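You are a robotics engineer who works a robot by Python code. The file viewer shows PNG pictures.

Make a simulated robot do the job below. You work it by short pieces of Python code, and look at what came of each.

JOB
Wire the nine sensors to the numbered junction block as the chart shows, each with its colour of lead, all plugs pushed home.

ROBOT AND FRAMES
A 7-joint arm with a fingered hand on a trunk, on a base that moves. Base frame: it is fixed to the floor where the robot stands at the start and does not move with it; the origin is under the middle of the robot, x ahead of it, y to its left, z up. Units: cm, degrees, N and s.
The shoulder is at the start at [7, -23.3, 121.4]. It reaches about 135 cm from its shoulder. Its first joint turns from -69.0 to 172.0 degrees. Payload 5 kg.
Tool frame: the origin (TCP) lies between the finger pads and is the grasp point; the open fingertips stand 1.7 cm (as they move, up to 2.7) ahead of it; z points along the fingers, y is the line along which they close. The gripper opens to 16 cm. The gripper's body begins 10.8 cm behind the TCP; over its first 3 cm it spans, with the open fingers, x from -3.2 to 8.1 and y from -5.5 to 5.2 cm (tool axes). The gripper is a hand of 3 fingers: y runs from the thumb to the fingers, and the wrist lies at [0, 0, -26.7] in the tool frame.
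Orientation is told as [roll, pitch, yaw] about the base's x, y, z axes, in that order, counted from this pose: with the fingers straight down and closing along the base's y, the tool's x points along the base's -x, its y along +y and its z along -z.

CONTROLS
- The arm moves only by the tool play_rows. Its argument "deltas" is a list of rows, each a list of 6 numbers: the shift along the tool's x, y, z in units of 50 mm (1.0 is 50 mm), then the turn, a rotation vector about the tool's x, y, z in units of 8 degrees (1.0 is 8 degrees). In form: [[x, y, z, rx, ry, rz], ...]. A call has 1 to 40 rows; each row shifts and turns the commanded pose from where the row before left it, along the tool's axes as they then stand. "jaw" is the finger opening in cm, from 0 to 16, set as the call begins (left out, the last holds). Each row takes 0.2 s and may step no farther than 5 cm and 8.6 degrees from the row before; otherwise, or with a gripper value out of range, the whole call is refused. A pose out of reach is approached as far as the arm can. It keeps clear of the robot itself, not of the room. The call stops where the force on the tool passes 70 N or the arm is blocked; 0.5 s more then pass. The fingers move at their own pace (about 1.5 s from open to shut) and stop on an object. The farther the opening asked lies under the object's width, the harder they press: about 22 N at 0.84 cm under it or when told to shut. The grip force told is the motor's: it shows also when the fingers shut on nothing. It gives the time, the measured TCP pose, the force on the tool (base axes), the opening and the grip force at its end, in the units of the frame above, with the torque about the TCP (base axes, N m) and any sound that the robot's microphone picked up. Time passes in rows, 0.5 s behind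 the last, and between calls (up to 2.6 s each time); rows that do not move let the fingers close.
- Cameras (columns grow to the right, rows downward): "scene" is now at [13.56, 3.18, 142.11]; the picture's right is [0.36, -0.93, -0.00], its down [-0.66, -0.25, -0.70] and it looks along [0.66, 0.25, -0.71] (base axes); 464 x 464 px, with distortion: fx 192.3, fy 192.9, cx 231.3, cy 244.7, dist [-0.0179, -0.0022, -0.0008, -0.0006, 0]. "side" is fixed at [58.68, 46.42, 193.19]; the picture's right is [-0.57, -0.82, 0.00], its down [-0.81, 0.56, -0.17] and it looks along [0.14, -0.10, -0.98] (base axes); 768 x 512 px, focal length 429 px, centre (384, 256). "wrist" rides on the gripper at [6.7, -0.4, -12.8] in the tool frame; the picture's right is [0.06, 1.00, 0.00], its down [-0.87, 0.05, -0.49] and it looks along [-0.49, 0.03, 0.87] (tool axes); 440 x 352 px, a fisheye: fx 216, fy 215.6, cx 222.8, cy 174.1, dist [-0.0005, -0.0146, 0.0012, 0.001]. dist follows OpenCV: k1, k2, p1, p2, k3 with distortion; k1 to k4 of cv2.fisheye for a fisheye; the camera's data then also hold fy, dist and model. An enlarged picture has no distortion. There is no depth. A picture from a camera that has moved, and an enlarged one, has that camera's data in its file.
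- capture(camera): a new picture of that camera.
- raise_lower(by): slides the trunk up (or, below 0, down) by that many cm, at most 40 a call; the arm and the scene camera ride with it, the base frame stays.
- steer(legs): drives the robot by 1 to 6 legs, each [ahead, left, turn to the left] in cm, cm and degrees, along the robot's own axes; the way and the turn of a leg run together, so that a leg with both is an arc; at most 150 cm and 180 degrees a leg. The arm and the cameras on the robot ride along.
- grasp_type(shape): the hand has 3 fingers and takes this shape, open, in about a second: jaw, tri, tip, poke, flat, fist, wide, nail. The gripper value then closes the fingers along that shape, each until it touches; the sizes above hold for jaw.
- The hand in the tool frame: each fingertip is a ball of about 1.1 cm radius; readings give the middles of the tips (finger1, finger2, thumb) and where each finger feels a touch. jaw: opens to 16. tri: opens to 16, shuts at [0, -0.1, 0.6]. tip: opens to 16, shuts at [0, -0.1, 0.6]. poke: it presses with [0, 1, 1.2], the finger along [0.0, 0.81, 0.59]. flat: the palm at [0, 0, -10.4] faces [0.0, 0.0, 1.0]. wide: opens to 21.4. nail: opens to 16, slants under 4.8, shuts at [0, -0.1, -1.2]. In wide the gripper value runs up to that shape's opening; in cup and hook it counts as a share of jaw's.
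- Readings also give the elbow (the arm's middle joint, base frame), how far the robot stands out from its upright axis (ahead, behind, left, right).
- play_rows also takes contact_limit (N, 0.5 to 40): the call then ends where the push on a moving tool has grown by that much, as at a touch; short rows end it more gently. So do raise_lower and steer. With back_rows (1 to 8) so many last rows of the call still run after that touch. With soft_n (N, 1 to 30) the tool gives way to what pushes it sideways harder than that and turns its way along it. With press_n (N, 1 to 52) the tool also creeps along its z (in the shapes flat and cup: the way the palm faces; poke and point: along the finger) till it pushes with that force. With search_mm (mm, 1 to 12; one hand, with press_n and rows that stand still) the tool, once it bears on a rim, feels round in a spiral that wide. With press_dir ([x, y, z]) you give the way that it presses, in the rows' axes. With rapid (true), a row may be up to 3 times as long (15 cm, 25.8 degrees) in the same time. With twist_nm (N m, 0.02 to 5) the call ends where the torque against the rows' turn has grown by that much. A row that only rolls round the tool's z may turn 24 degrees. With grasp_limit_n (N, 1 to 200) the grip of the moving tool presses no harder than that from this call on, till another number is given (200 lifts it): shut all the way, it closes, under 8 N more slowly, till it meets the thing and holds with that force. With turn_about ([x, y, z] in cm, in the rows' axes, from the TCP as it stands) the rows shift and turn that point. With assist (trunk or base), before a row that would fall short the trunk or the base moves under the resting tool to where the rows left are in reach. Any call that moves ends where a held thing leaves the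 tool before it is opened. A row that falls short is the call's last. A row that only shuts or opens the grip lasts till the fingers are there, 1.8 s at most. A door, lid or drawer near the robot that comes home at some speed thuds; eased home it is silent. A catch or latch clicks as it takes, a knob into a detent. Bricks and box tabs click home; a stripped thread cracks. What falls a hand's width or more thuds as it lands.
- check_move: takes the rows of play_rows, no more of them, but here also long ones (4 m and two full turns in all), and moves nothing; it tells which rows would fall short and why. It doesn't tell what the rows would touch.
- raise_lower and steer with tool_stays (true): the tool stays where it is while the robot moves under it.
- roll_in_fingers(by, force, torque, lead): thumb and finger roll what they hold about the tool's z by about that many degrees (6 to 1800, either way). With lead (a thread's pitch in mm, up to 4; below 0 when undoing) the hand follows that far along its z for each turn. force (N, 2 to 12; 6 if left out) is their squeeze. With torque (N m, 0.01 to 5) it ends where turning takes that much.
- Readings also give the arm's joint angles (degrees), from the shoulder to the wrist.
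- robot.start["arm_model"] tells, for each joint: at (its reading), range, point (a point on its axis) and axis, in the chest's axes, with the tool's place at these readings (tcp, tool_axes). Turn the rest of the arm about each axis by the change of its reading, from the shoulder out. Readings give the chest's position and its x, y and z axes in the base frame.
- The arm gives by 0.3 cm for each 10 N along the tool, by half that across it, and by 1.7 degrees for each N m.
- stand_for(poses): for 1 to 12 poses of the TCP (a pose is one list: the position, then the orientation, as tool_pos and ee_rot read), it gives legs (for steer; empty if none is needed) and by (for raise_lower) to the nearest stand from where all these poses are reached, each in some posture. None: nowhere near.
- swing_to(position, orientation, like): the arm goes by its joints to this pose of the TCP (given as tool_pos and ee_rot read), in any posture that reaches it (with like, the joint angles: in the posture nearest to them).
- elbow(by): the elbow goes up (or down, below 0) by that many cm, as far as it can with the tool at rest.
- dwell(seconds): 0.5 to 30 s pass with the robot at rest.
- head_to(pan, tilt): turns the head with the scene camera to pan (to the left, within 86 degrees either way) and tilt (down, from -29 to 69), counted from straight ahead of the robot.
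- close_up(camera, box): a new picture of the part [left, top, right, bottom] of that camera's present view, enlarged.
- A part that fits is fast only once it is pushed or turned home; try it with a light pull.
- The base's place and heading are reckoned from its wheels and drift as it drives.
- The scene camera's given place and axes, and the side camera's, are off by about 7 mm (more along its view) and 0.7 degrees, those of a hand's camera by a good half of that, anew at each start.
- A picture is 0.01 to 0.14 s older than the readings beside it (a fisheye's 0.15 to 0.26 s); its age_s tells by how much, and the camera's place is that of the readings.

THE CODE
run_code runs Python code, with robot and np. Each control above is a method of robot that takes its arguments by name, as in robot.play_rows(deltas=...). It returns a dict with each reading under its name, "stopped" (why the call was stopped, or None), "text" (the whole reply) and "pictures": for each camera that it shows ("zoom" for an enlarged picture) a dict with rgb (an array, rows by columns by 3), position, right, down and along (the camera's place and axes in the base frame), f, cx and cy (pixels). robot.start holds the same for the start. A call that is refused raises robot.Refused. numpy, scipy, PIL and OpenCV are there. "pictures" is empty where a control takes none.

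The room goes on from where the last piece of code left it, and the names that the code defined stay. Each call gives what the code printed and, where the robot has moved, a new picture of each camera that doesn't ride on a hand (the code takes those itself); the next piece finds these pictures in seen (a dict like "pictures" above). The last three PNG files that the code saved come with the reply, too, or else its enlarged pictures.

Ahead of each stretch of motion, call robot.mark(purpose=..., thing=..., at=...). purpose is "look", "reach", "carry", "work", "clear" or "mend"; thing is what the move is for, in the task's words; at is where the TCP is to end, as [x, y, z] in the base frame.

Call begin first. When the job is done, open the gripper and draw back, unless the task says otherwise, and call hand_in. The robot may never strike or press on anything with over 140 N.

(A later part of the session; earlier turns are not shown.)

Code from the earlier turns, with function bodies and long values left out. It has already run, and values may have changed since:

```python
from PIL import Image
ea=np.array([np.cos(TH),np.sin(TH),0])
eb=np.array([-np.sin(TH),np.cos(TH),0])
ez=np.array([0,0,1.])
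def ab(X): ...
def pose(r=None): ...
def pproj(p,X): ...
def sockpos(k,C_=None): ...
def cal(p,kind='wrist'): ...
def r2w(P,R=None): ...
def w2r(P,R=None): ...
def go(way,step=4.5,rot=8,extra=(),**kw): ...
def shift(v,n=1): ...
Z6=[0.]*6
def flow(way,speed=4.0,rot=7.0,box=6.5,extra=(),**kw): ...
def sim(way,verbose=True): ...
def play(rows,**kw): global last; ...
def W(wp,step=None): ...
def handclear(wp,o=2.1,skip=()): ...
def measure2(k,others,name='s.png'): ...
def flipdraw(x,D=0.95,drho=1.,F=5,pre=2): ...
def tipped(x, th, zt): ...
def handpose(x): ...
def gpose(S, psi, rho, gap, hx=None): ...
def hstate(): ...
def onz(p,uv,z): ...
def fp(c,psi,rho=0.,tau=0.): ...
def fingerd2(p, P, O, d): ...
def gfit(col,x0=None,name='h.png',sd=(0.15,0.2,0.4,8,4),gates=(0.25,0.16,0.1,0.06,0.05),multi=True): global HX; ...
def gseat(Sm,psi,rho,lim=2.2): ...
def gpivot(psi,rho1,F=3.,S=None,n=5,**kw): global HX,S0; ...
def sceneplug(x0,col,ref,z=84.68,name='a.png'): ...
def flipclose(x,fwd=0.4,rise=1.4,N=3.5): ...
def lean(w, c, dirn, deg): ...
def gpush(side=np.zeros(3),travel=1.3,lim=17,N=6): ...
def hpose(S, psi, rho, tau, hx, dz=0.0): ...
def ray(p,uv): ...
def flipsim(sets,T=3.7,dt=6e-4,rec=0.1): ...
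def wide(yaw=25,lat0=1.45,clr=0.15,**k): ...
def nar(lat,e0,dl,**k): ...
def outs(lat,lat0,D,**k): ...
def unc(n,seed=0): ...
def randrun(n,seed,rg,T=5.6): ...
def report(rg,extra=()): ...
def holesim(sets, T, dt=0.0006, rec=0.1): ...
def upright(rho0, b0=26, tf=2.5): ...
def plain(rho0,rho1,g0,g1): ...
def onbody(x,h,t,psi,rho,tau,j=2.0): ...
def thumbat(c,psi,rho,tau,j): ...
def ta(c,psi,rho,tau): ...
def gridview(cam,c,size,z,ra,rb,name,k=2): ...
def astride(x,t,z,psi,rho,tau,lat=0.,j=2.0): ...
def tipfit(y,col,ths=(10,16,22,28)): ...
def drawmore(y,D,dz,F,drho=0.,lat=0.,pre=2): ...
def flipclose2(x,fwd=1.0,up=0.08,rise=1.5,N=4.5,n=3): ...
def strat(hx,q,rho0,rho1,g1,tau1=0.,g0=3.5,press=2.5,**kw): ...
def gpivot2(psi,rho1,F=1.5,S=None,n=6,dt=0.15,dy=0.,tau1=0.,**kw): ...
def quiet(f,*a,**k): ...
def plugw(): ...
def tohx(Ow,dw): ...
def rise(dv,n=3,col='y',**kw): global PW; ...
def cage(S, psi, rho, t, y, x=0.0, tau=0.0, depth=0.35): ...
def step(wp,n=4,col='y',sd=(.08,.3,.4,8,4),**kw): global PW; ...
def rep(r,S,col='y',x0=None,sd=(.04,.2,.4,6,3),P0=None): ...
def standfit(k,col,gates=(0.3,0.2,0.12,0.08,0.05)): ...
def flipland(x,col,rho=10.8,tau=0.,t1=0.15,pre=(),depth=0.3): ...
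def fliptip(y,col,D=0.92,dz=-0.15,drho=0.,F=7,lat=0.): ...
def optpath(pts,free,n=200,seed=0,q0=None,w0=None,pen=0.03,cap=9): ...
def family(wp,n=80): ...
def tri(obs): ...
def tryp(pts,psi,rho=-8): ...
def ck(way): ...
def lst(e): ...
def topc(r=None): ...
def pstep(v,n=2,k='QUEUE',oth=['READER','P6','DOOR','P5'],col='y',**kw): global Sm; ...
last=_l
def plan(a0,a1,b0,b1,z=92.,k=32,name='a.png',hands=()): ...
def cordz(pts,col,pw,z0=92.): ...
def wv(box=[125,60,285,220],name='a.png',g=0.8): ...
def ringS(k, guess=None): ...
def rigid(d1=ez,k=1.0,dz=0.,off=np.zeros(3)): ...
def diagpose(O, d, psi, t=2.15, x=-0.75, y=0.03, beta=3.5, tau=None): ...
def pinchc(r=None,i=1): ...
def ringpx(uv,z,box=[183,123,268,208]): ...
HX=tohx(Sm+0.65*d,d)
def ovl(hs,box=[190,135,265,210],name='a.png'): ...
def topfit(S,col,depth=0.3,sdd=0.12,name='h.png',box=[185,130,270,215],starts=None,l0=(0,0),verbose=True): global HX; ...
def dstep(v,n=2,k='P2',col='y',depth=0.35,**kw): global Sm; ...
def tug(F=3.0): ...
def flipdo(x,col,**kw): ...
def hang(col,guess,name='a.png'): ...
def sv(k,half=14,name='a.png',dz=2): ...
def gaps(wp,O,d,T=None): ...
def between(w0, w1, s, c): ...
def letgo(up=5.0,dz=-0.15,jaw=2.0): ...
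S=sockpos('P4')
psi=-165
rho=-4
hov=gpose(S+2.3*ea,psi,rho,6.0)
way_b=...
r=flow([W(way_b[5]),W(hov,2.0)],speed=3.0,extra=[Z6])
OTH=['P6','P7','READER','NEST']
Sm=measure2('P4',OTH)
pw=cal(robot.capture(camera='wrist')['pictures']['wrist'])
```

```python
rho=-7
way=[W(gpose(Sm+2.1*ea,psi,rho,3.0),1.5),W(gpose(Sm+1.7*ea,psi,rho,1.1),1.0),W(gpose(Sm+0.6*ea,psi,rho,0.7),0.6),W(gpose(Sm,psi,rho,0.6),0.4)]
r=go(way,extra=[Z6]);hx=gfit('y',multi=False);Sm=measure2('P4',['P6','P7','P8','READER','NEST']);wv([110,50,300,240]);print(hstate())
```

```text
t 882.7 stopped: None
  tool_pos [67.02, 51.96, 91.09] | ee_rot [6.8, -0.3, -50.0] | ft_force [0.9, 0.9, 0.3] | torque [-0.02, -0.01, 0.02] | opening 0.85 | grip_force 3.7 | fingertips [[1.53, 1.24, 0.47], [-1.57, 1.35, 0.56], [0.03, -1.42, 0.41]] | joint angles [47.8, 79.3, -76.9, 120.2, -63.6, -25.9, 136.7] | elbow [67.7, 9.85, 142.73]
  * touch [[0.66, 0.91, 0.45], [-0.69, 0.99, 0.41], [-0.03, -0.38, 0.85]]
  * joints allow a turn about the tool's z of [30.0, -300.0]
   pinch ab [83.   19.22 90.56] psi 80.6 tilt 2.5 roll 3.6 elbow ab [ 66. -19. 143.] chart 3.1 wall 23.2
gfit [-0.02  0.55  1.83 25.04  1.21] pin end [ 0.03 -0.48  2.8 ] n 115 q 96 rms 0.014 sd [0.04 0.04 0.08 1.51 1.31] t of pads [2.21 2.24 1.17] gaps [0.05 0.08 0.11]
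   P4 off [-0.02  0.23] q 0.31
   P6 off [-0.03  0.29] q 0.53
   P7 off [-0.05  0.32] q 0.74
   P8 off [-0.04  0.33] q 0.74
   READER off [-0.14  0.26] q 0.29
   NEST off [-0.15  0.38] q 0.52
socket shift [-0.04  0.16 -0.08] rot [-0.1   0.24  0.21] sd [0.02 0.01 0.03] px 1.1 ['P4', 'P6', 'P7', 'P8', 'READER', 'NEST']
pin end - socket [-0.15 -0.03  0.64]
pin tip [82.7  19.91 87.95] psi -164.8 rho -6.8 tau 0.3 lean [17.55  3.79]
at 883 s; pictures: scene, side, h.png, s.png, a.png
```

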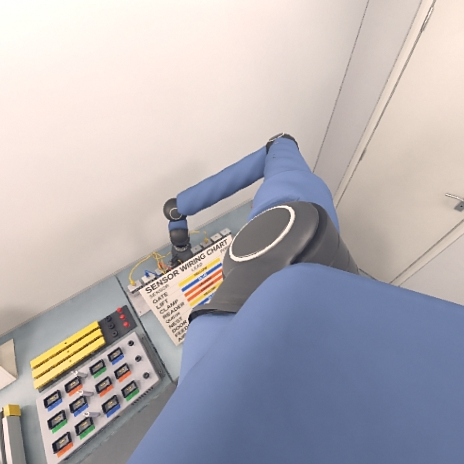

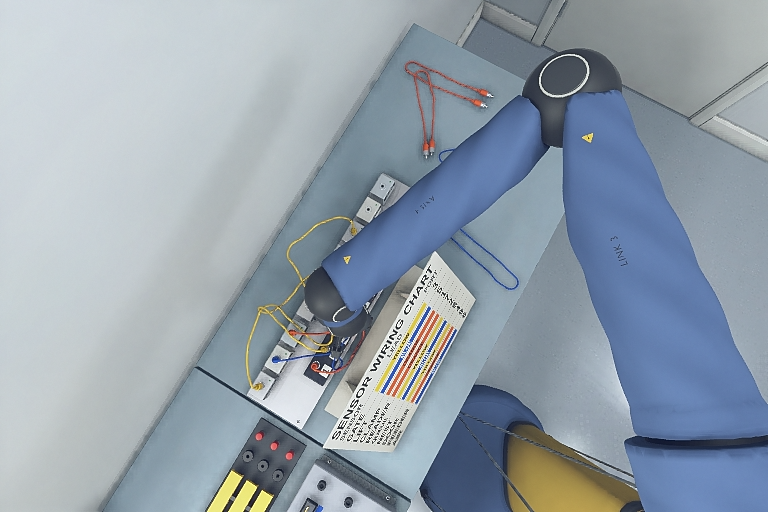

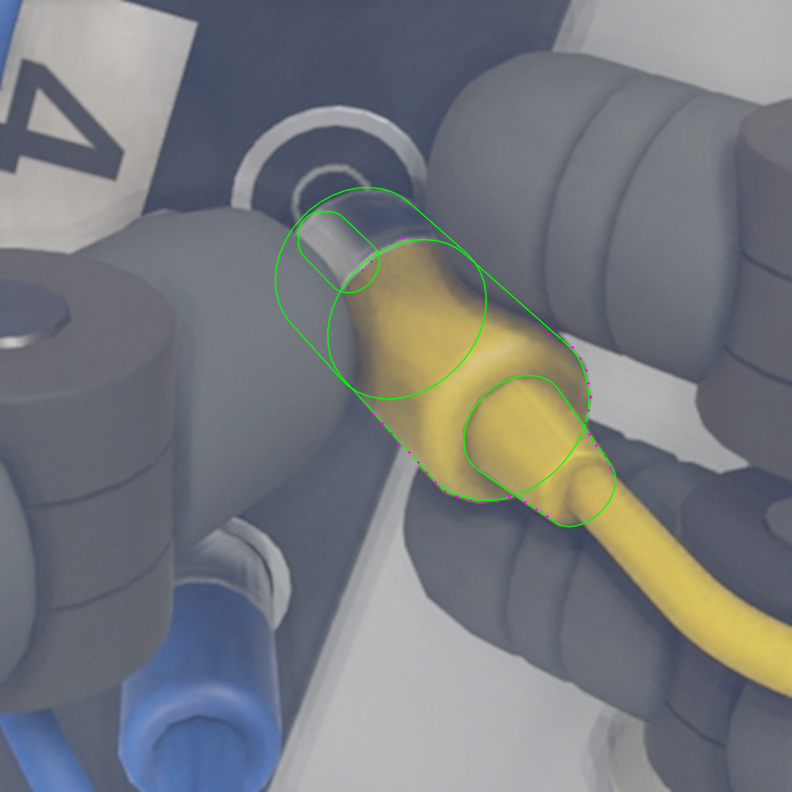

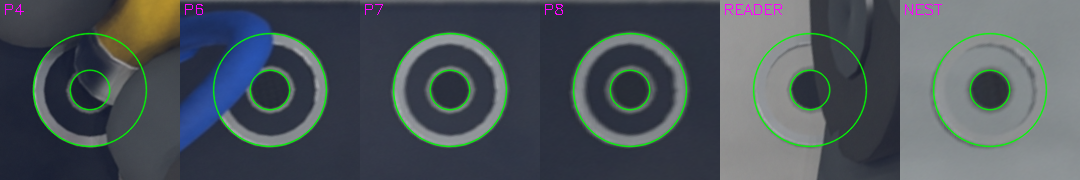

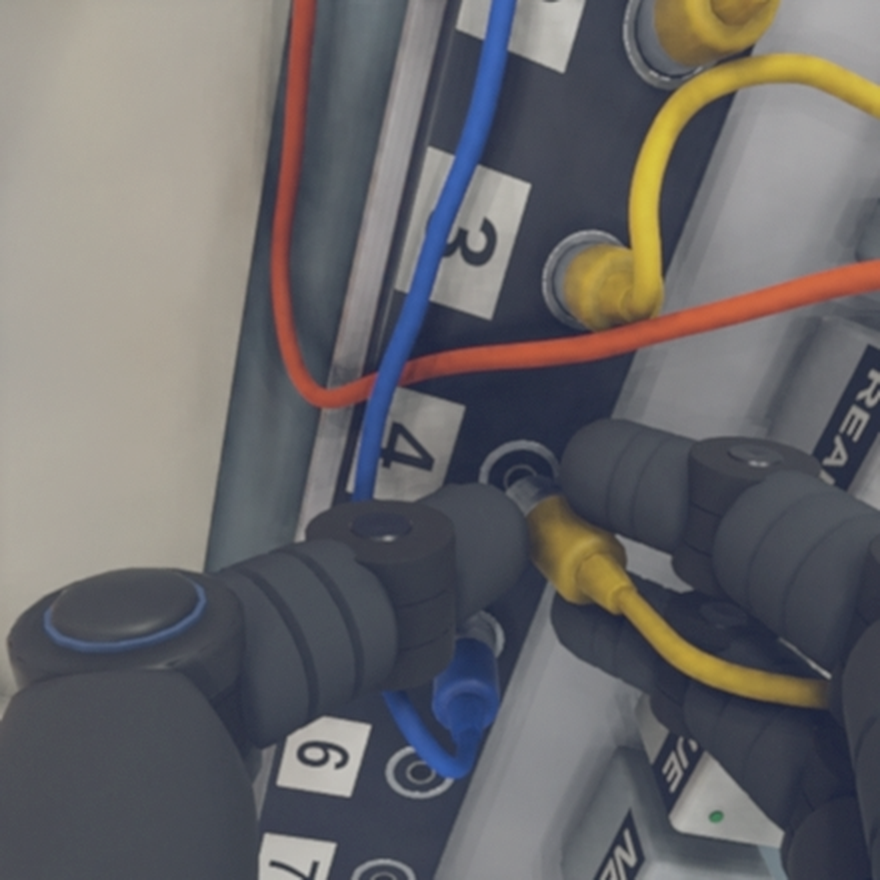

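```python
robot.mark(purpose='work',thing='yellow plug into port 4',at=[float(v) for v in w2r(*gpose(Sm,psi,rho,-0.8))[0]])
OTH=['P6','P7','P8','READER','NEST'];e=gseat(Sm,psi,rho);Sm=quiet(measure2,'P4',OTH);rep(last,Sm,'y')
```

```text
t 884.4 stopped: stopped in row 6: the force on the tool changed by as much as was asked; the commanded pose now lies on the row's line, as far along as the tool got
  tool_pos [67.16, 52.03, 90.36] | ee_rot [6.7, -1.4, -50.2] | ft_force [-0.3, -0.1, 0.4] | torque [-0.04, 0.02, 0.0] | opening 0.86 | grip_force 3.4 | fingertips [[1.53, 1.24, 0.47], [-1.57, 1.35, 0.56], [0.03, -1.42, 0.41]] | joint angles [47.6, 78.4, -77.1, 119.7, -64.3, -27.1, 137.1] | elbow [68.29, 10.7, 142.27]
  * touch [[0.56, 0.85, 0.53], [-0.65, 0.95, 0.35], [-0.04, -0.39, 0.76]]
  * joints allow a turn about the tool's z of [30.0, -310.0]
  * stopped in row 6 the force on the tool changed by as much as was asked; the commanded pose now lies on the row's line, as far along as the tool got
   pinch ab [83.15 19.21 89.84] psi 80.5 tilt 1.5 roll 4.0 elbow ab [ 67. -18. 142.] chart 3.0 wall 23.1
pin tip - socket [ 0.02 -0.08 -0.09] force [-0.31  0.04  0.4 ]
heard None stopped in row 6: the force on the tool changed by F [-0.31  0.04  0.4 ] z 90.36 hx [-0.02  0.58  1.78 24.73  2.47] pin [ 0.07  0.04 -0.05] lean [17.4  3.5] tips y [1.24, 1.35, -1.42] g 3.4 th [-0.04, -0.39, 0.76]
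at 884 s; pictures: scene, side, s.png, h.png
```

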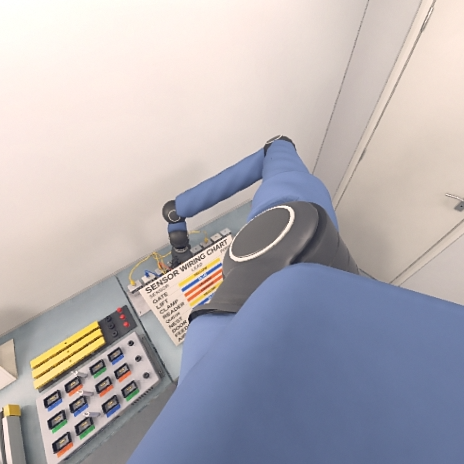

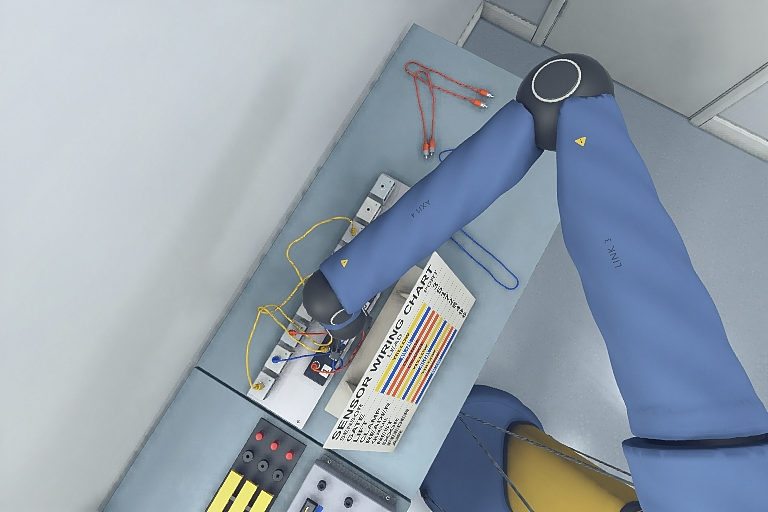

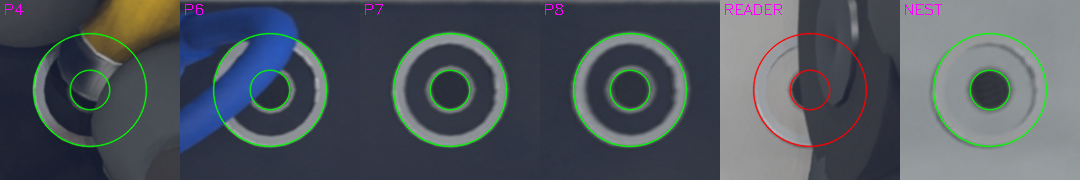

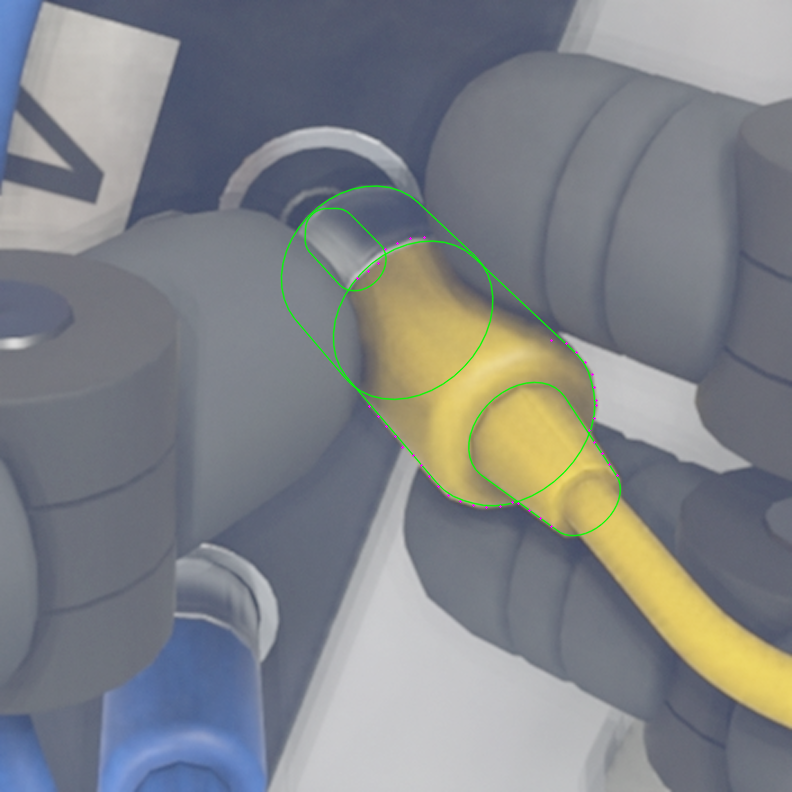

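```python
hx=gpivot2(psi,-7,F=1.8,S=Sm);Sm=quiet(measure2,'P4',OTH);rep(last,Sm,'y',x0=hx,sd=(.1,.2,.4,8,3))
```

```text
pivot None [1.14 0.79 1.1 ] 0.84 3.4 None [[1.53, 1.24, 0.47], [-1.57, 1.35, 0.56], [-0.04, -1.3, 0.32]] [[0.54, 0.87, 0.48], [-0.71, 0.87, 0.52], None]
heard None None F [1.14 0.79 1.1 ] z 90.45 hx [-0.01  0.61  1.65 12.68  0.87] pin [ 0.05  0.01 -0.03] lean [5.4 0.9] tips y [1.24, 1.35, -1.3] g 3.4 th None
at 886 s; pictures: scene, side, s.png, h.png
```

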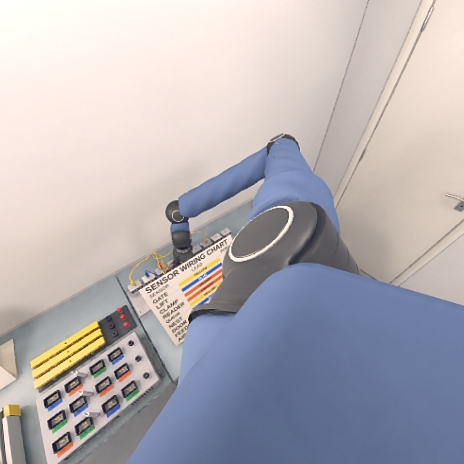

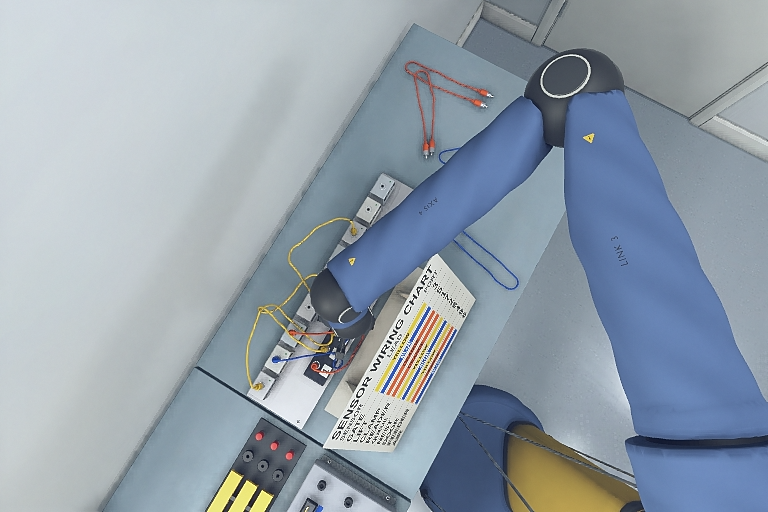

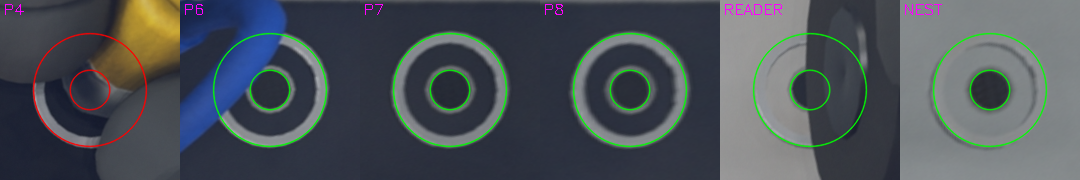

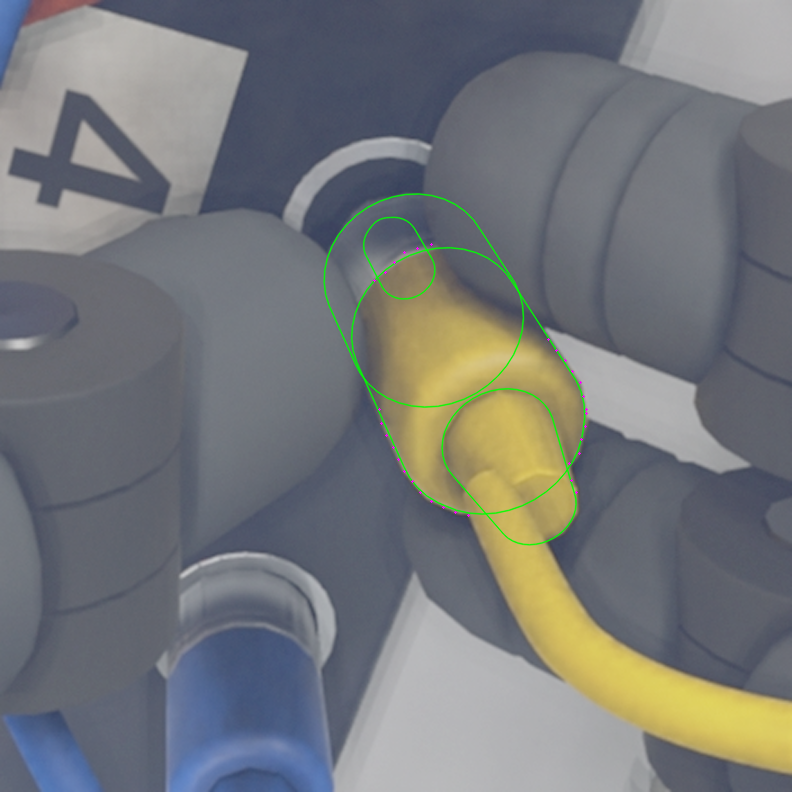

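```python
r=play(shift(-0.24*ea-0.04*eb-0.12*ez,2)+shift(-0.25*ez,2)+[Z6]*2);Sm=quiet(measure2,'P4',OTH);rep(r,Sm,'y',x0=tohx(Sm+0.7*ez,ez),sd=(.1,.2,.3,6,3));print(r.get('touch'))
```

```text
heard None None F [1.69 0.31 2.3 ] z 90.00 hx [0.02 0.65 1.22 5.53 1.32] pin [ 0.01  0.   -0.03] lean [-1.3 -1.4] tips y [1.24, 1.35, -1.3] g 3.1 th None
[[0.7, 0.88, 0.53], [-0.68, 0.93, 0.5], None]
at 888 s; pictures: scene, side, s.png, h.png
```

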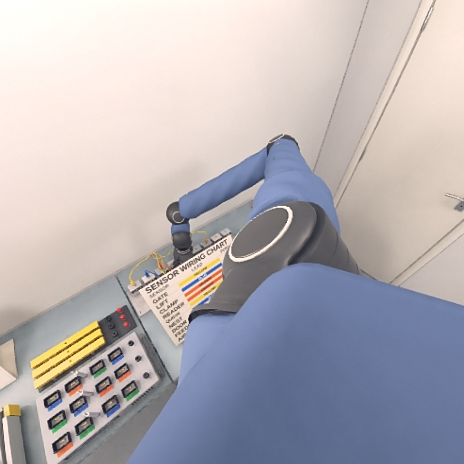

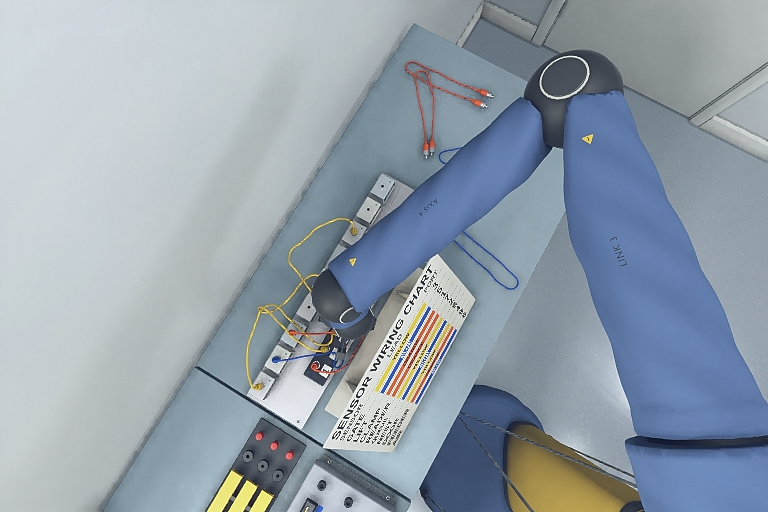

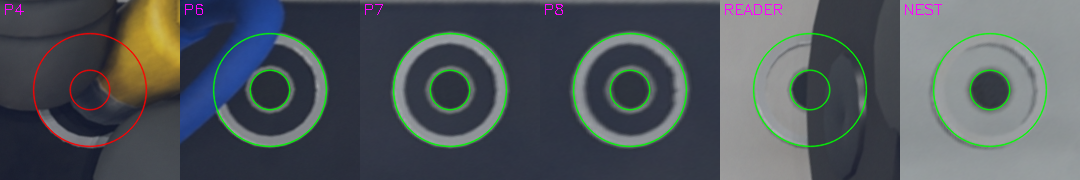

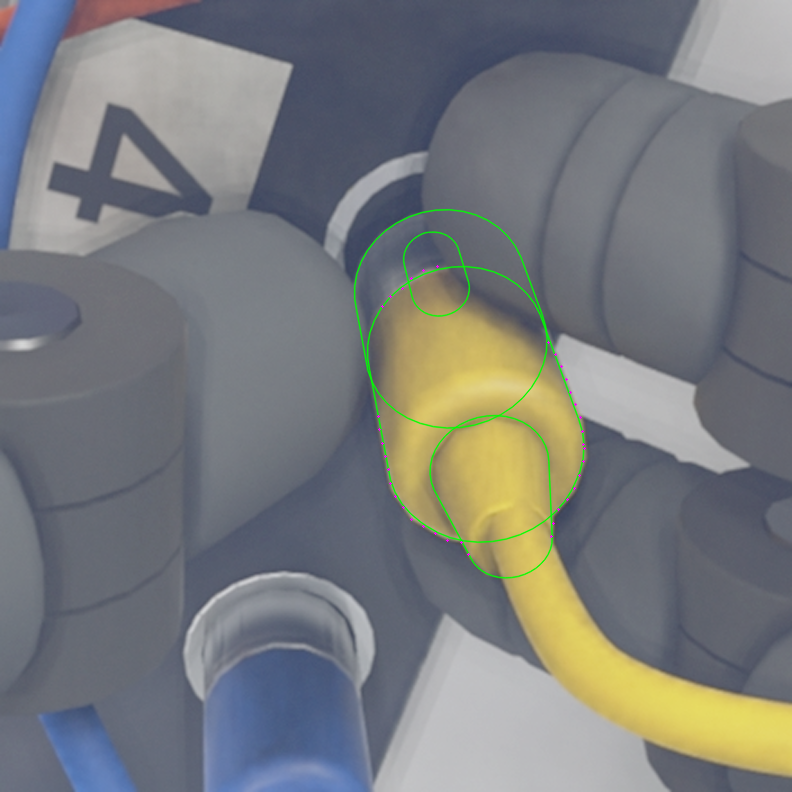

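```python
HXs=HX.copy();dS=Sm-sockpos('P4');print(ab(dS))
x=topfit(Sm,'y',depth=0.15,sdd=0.3,name='h.png');HX=HXs.copy()
w=cal(robot.capture(camera='wrist')['pictures']['wrist'])
for k,col in (('P5','b'),('P3','y')):
    u,v=pproj(w,sockpos(k)+1.8*ez);xx=topfit(sockpos(k)+dS,col,depth=0.85,sdd=0.3,box=[int(u-38),int(v-38),int(u+38),int(v+38)],name='a.png' if k=='P5' else 'b.png')
HX=HXs.copy()
```

```text
[-0.2   0.23  0.01]
topfit lean [-1.4 -1.9] depth 0.06 pin off [0.02 0.02] q 107 hx [0.01 0.66 1.25 5.26 1.73]
topfit lean [-3.4  4.8] depth 0.70 pin off [-0.   -0.02] q 142 hx [-4.09 -0.57  1.77  5.07 -5.19]
topfit lean [-2.5  4. ] depth 0.65 pin off [ 0.04 -0.03] q 81 hx [ 4.56  1.82  1.96  5.7  -4.17]
at 888 s; pictures: h.png, a.png, b.png
```

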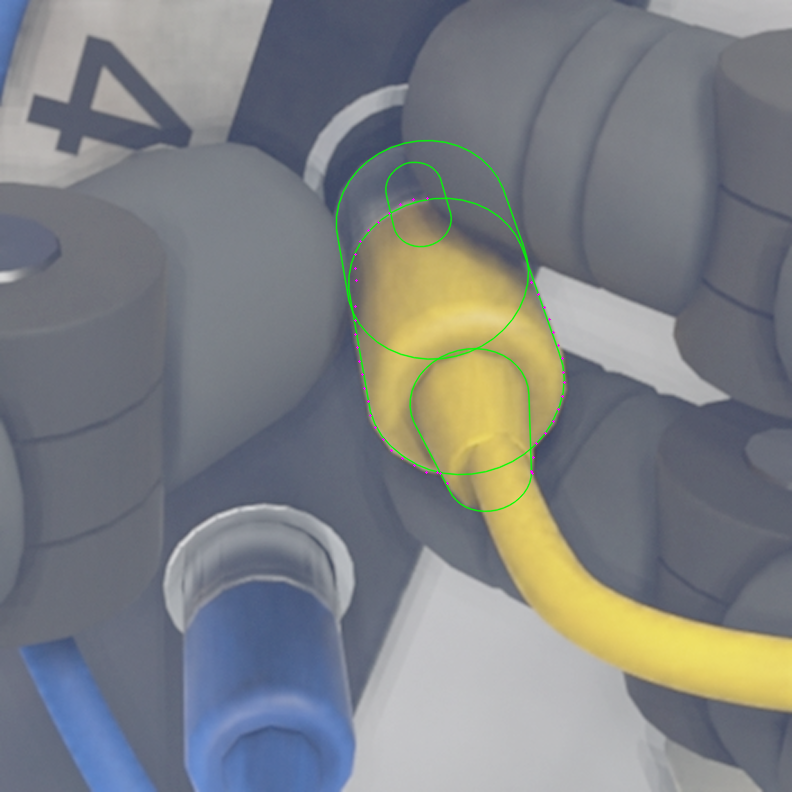

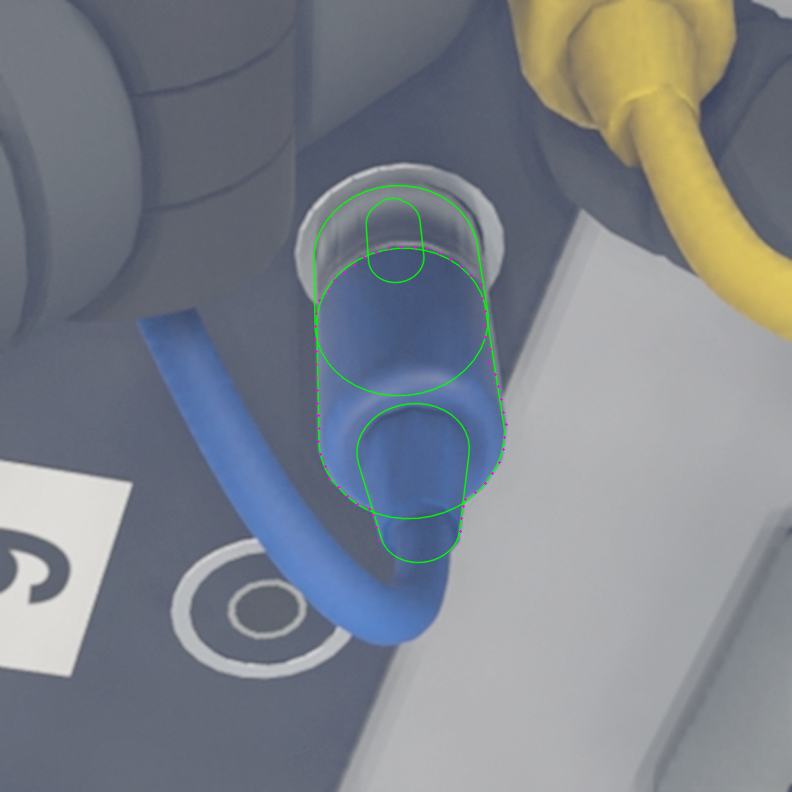

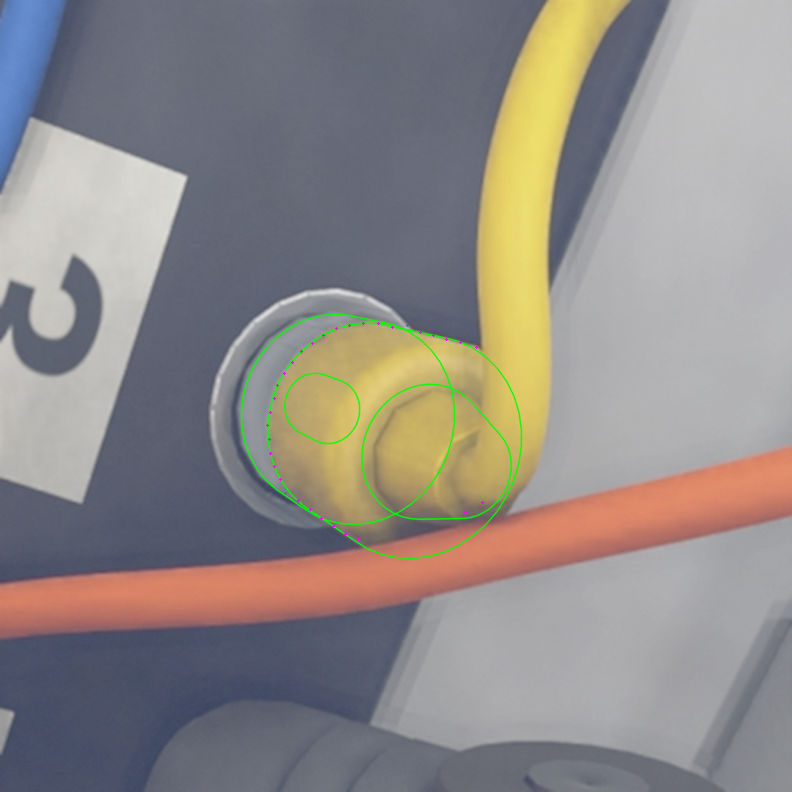

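```python
r=play(shift(0.12*ea+0.05*eb,1)+shift(-0.2*ez,2)+[Z6]*2,jaw=0,grasp_limit_n=4.5);Sm=quiet(measure2,'P4',OTH);rep(r,Sm,'y',sd=(.1,.2,.3,6,3));print(r.get('touch'));x=topfit(Sm,'y',depth=0.15,sdd=0.3);print(handclear(r2w(*pose()),0.85))
```

```text
heard None None F [ 0.82 -0.22  2.45] z 89.93 hx [-0.    0.62  1.19  6.41 -0.15] pin [ 0.01  0.01 -0.06] lean [-0.8  0.3] tips y [1.16, 1.29, -1.24] g 4.3 th [-0.16, -0.2, 0.55]
[[0.68, 0.8, 0.41], [-0.7, 0.87, 0.47], [-0.16, -0.2, 0.55]]
topfit lean [-1.2  0.5] depth 0.06 pin off [0.02 0.01] q 104 hx [-0.    0.62  1.18  6.09 -0.46]
sens 2.6 block 0.7 wall 22.7 table 4.6 plug 0.9 P3
at 889 s; pictures: scene, side, s.png, h.png
```

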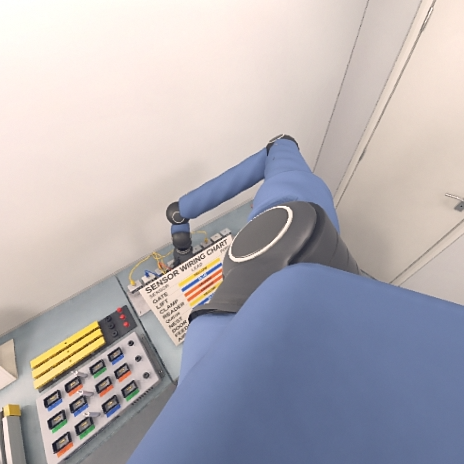

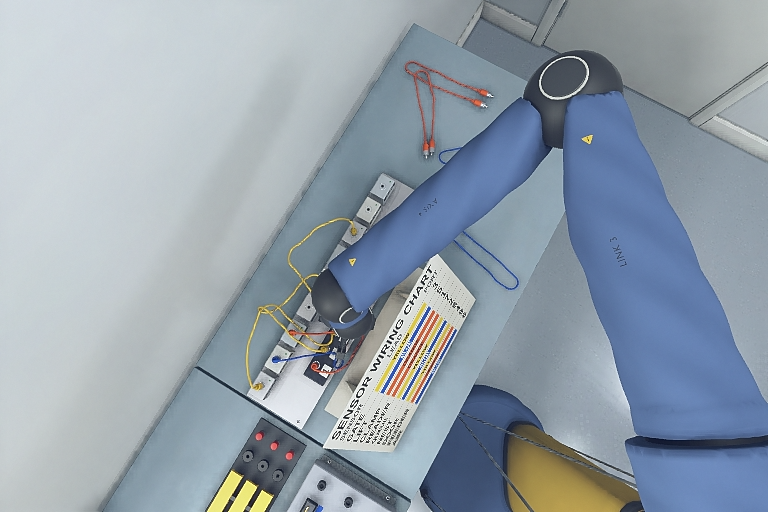

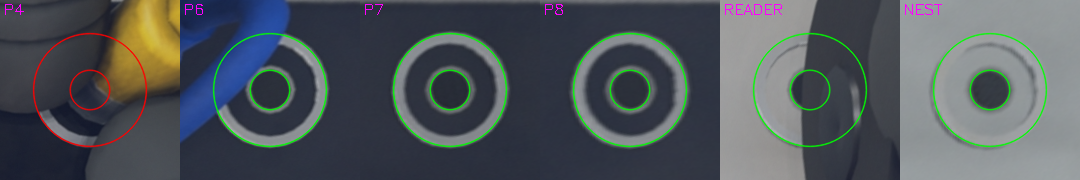

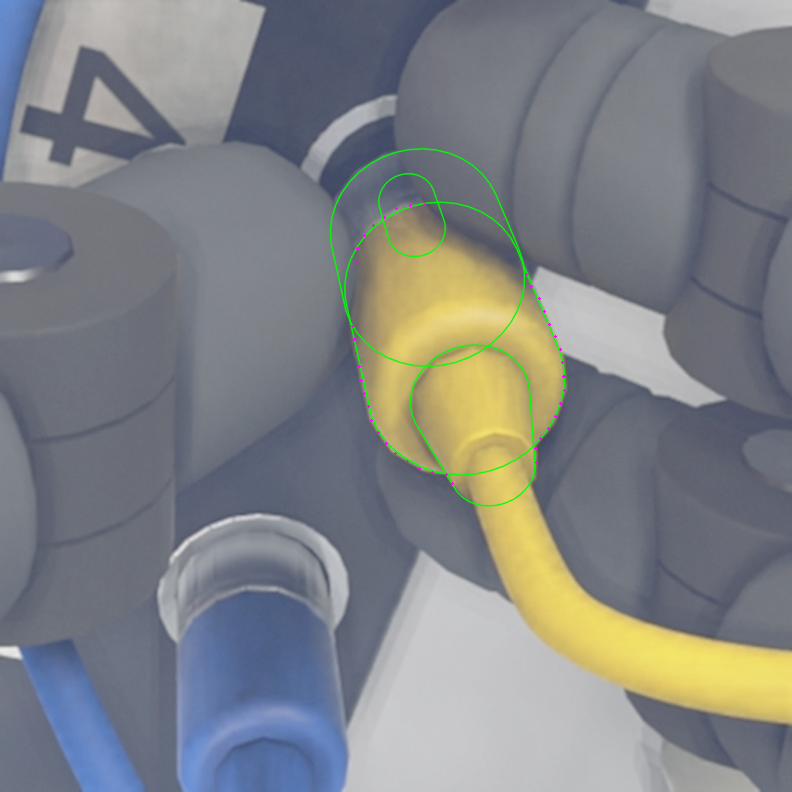

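```python
r=play(shift(-0.28*ez+0.03*ea,2)+[Z6]*2);Sm=quiet(measure2,'P4',OTH);rep(r,Sm,'y',sd=(.1,.2,.3,6,3));print(r.get('touch'));x=topfit(Sm,'y',depth=0.15,sdd=0.3);print(handclear(r2w(*pose()),0.85))
```

```text
heard None None F [ 0.14 -0.24  3.43] z 89.82 hx [-0.01  0.59  1.12  6.8  -0.7 ] pin [ 0.01 -0.02 -0.13] lean [-0.6  0.9] tips y [1.16, 1.29, -1.28] g 4.6 th [-0.1, -0.17, 0.41]
[[0.73, 0.76, 0.52], [-0.73, 0.79, 0.46], [-0.1, -0.17, 0.41]]
topfit lean [-0.8  0.5] depth 0.11 pin off [0.02 0.01] q 99 hx [ 0.01  0.6   1.1   6.43 -0.4 ]
sens 2.5 block 0.6 wall 22.7 table 4.5 plug 1.0 P3
at 890 s; pictures: scene, side, s.png, h.png
```

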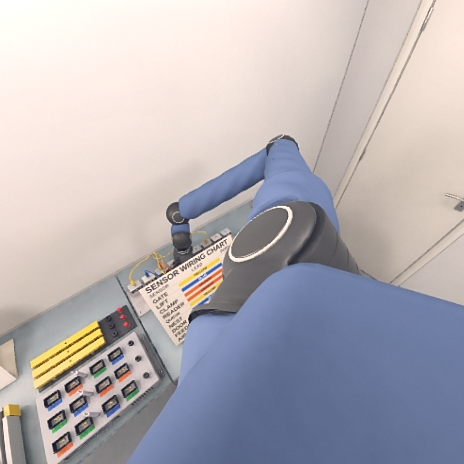

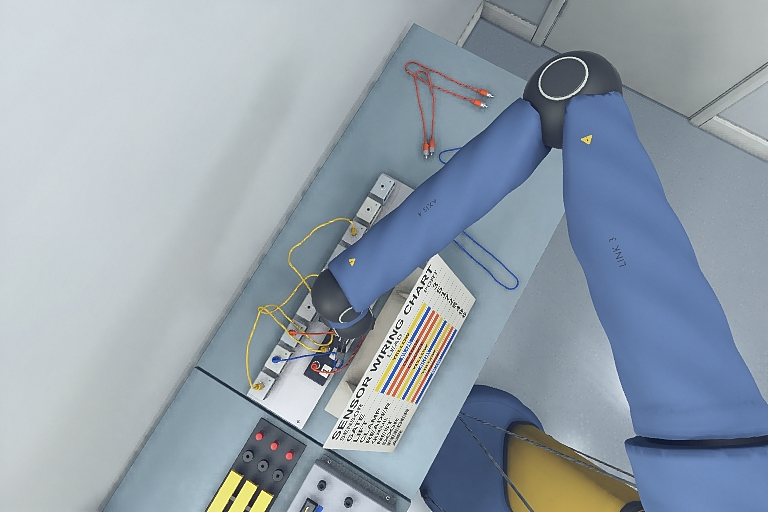

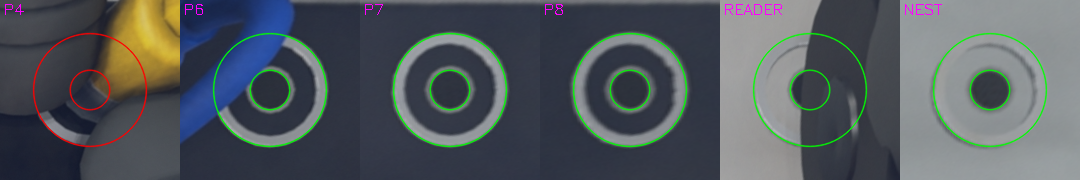

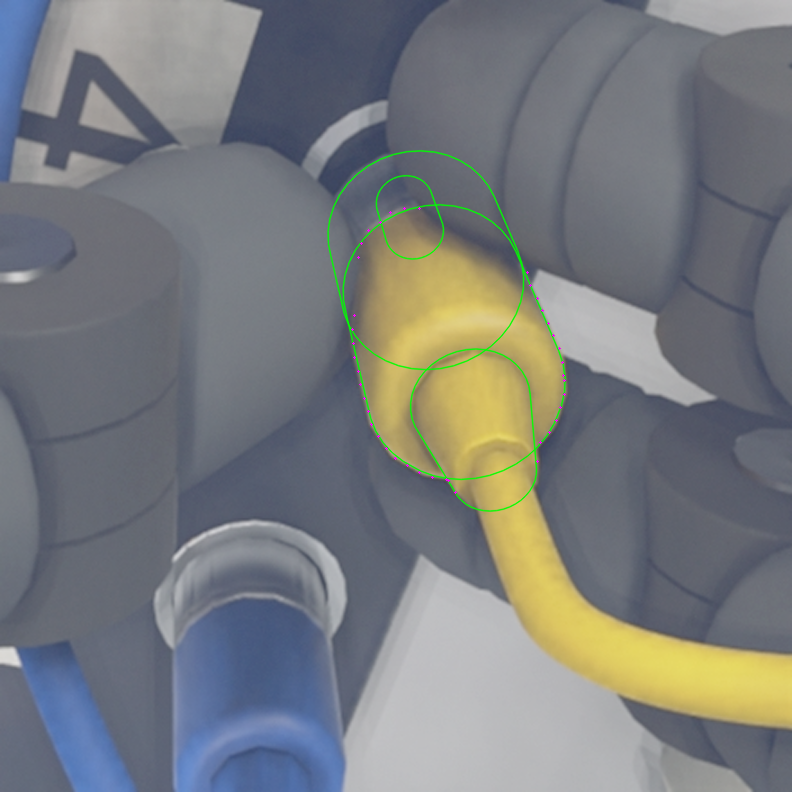

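```python
r=play(shift(-0.25*ez,2)+[Z6]*2);Sm=quiet(measure2,'P4',OTH);rep(r,Sm,'y',sd=(.1,.2,.3,6,3));print(r.get('touch'));x=topfit(Sm,'y',depth=0.15,sdd=0.3);print(handclear(r2w(*pose()),0.85))
```

```text
heard None None F [ 0.45 -0.36  6.07] z 89.53 hx [-0.02  0.65  1.01  5.15 -1.62] pin [-0.02  0.06 -0.22] lean [-2.5  1.3] tips y [1.1, 1.13, -1.28] g 4.5 th [-0.05, -0.18, 0.42]
[[0.69, 0.83, 0.5], [-0.75, 0.89, 0.43], [-0.05, -0.18, 0.42]]
topfit lean [-3.2  1.7] depth 0.24 pin off [0.02 0.03] q 99 hx [-0.04  0.66  1.04  4.56 -2.18]
sens 2.5 block 0.3 wall 22.8 table 4.2 plug 0.8 P3
at 891 s; pictures: scene, side, s.png, h.png
```

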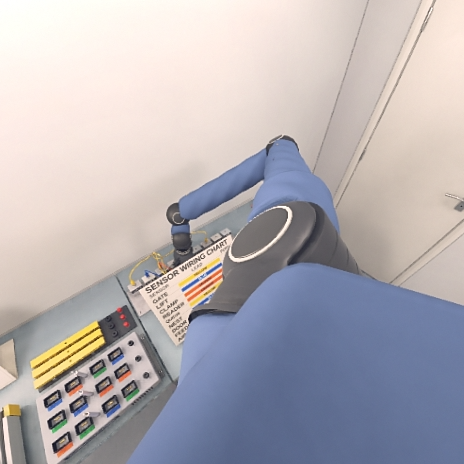

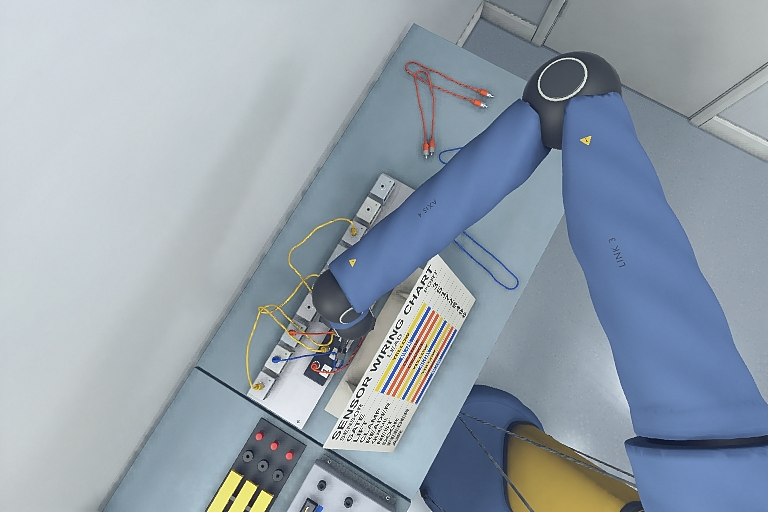

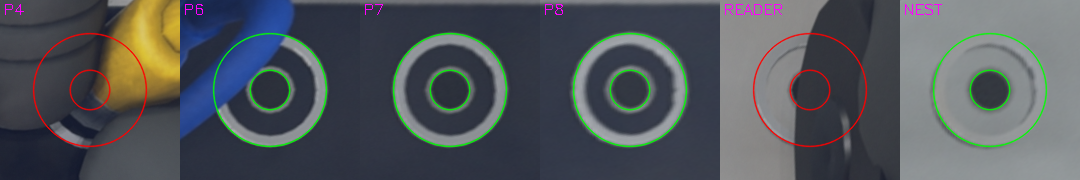

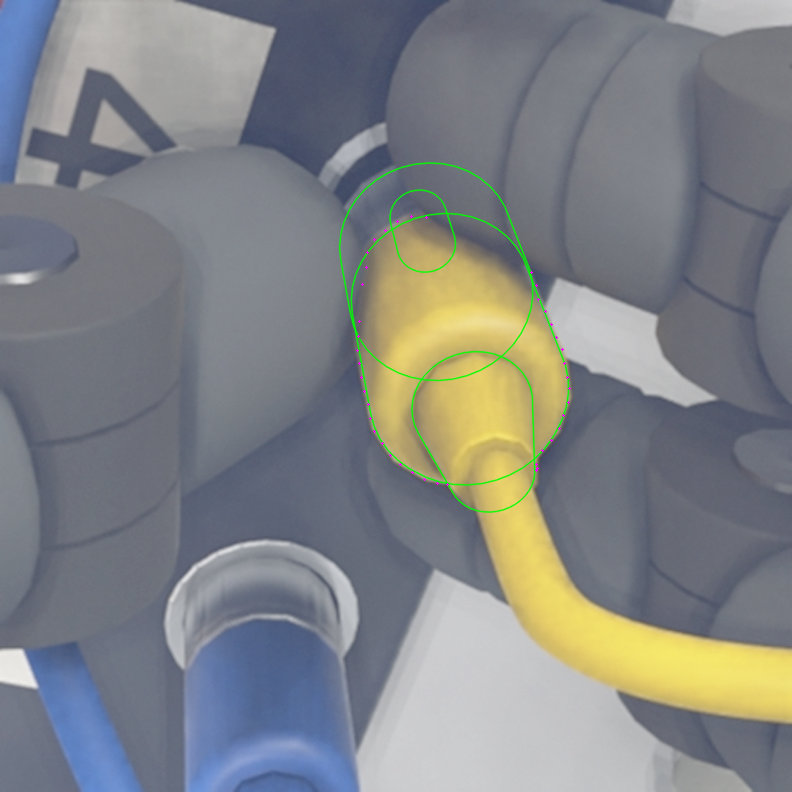

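```python
r=play(shift(0.15*ez,1)+shift(0.3*ez,1)+[Z6],jaw=1.45,grasp_limit_n=6);Sm=quiet(measure2,'P4',OTH);print(r.get('touch'),r['fingertips'],r['ft_force'],r.get('heard'))
x=topfit(Sm,'y',depth=0.22,sdd=0.15,l0=(5,2));O,d=plugw();wv([110,50,300,240])
w0=r2w(*pose());w1=diagpose(O,d,psi,t=2.2)
for s in np.linspace(0,1,5):
    w=between(w0,w1,s,O+2.2*d);print('%.1f'%s,gaps(w,O,d),handclear(w,1.45))
print(sim([w1]))
```

```text
None [[1.59, 1.99, 0.65], [-1.57, 1.79, 0.62], [0.06, -2.06, 0.53]] [0.9, 0.7, 1.5] None
topfit lean [2.7 2.4] depth 0.23 pin off [-0.01  0.01] q 142 hx [-0.06  0.8   1.36 10.38 -1.19]
0.0 (array([0.4 , 0.17, 1.05]), array([1.56, 1.48, 0.91])) sens 2.5 block 0.7 wall 22.7 table 4.6 plug 0.8 P3
0.2 (array([0.64, 0.14, 0.9 ]), array([1.74, 1.69, 1.23])) sens 2.4 block 1.0 wall 22.4 table 4.8 plug 0.7 P3
0.5 (array([0.89, 0.15, 0.75]), array([1.92, 1.89, 1.53])) sens 2.2 block 1.3 wall 22.1 table 5.0 plug 0.5 P3
0.8 (array([1.15, 0.21, 0.6 ]), array([2.08, 2.07, 1.82])) sens 2.1 block 1.6 wall 21.8 table 5.1 plug 0.4 P3
1.0 (array([1.42, 0.31, 0.46]), array([2.22, 2.24, 2.09])) sens 2.0 block 1.8 wall 21.5 table 5.3 plug 0.3 P3
    [83. 21. 91.] [ 50.  75. -76. 116. -73. -21. 140.] m 11 chart 5.3 wall 19.9
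(10.908684098067004, 5.286323909126265, 19.936174281476085, 0.02222273571588005)
at 892 s; pictures: scene, side, s.png, h.png, a.png
```

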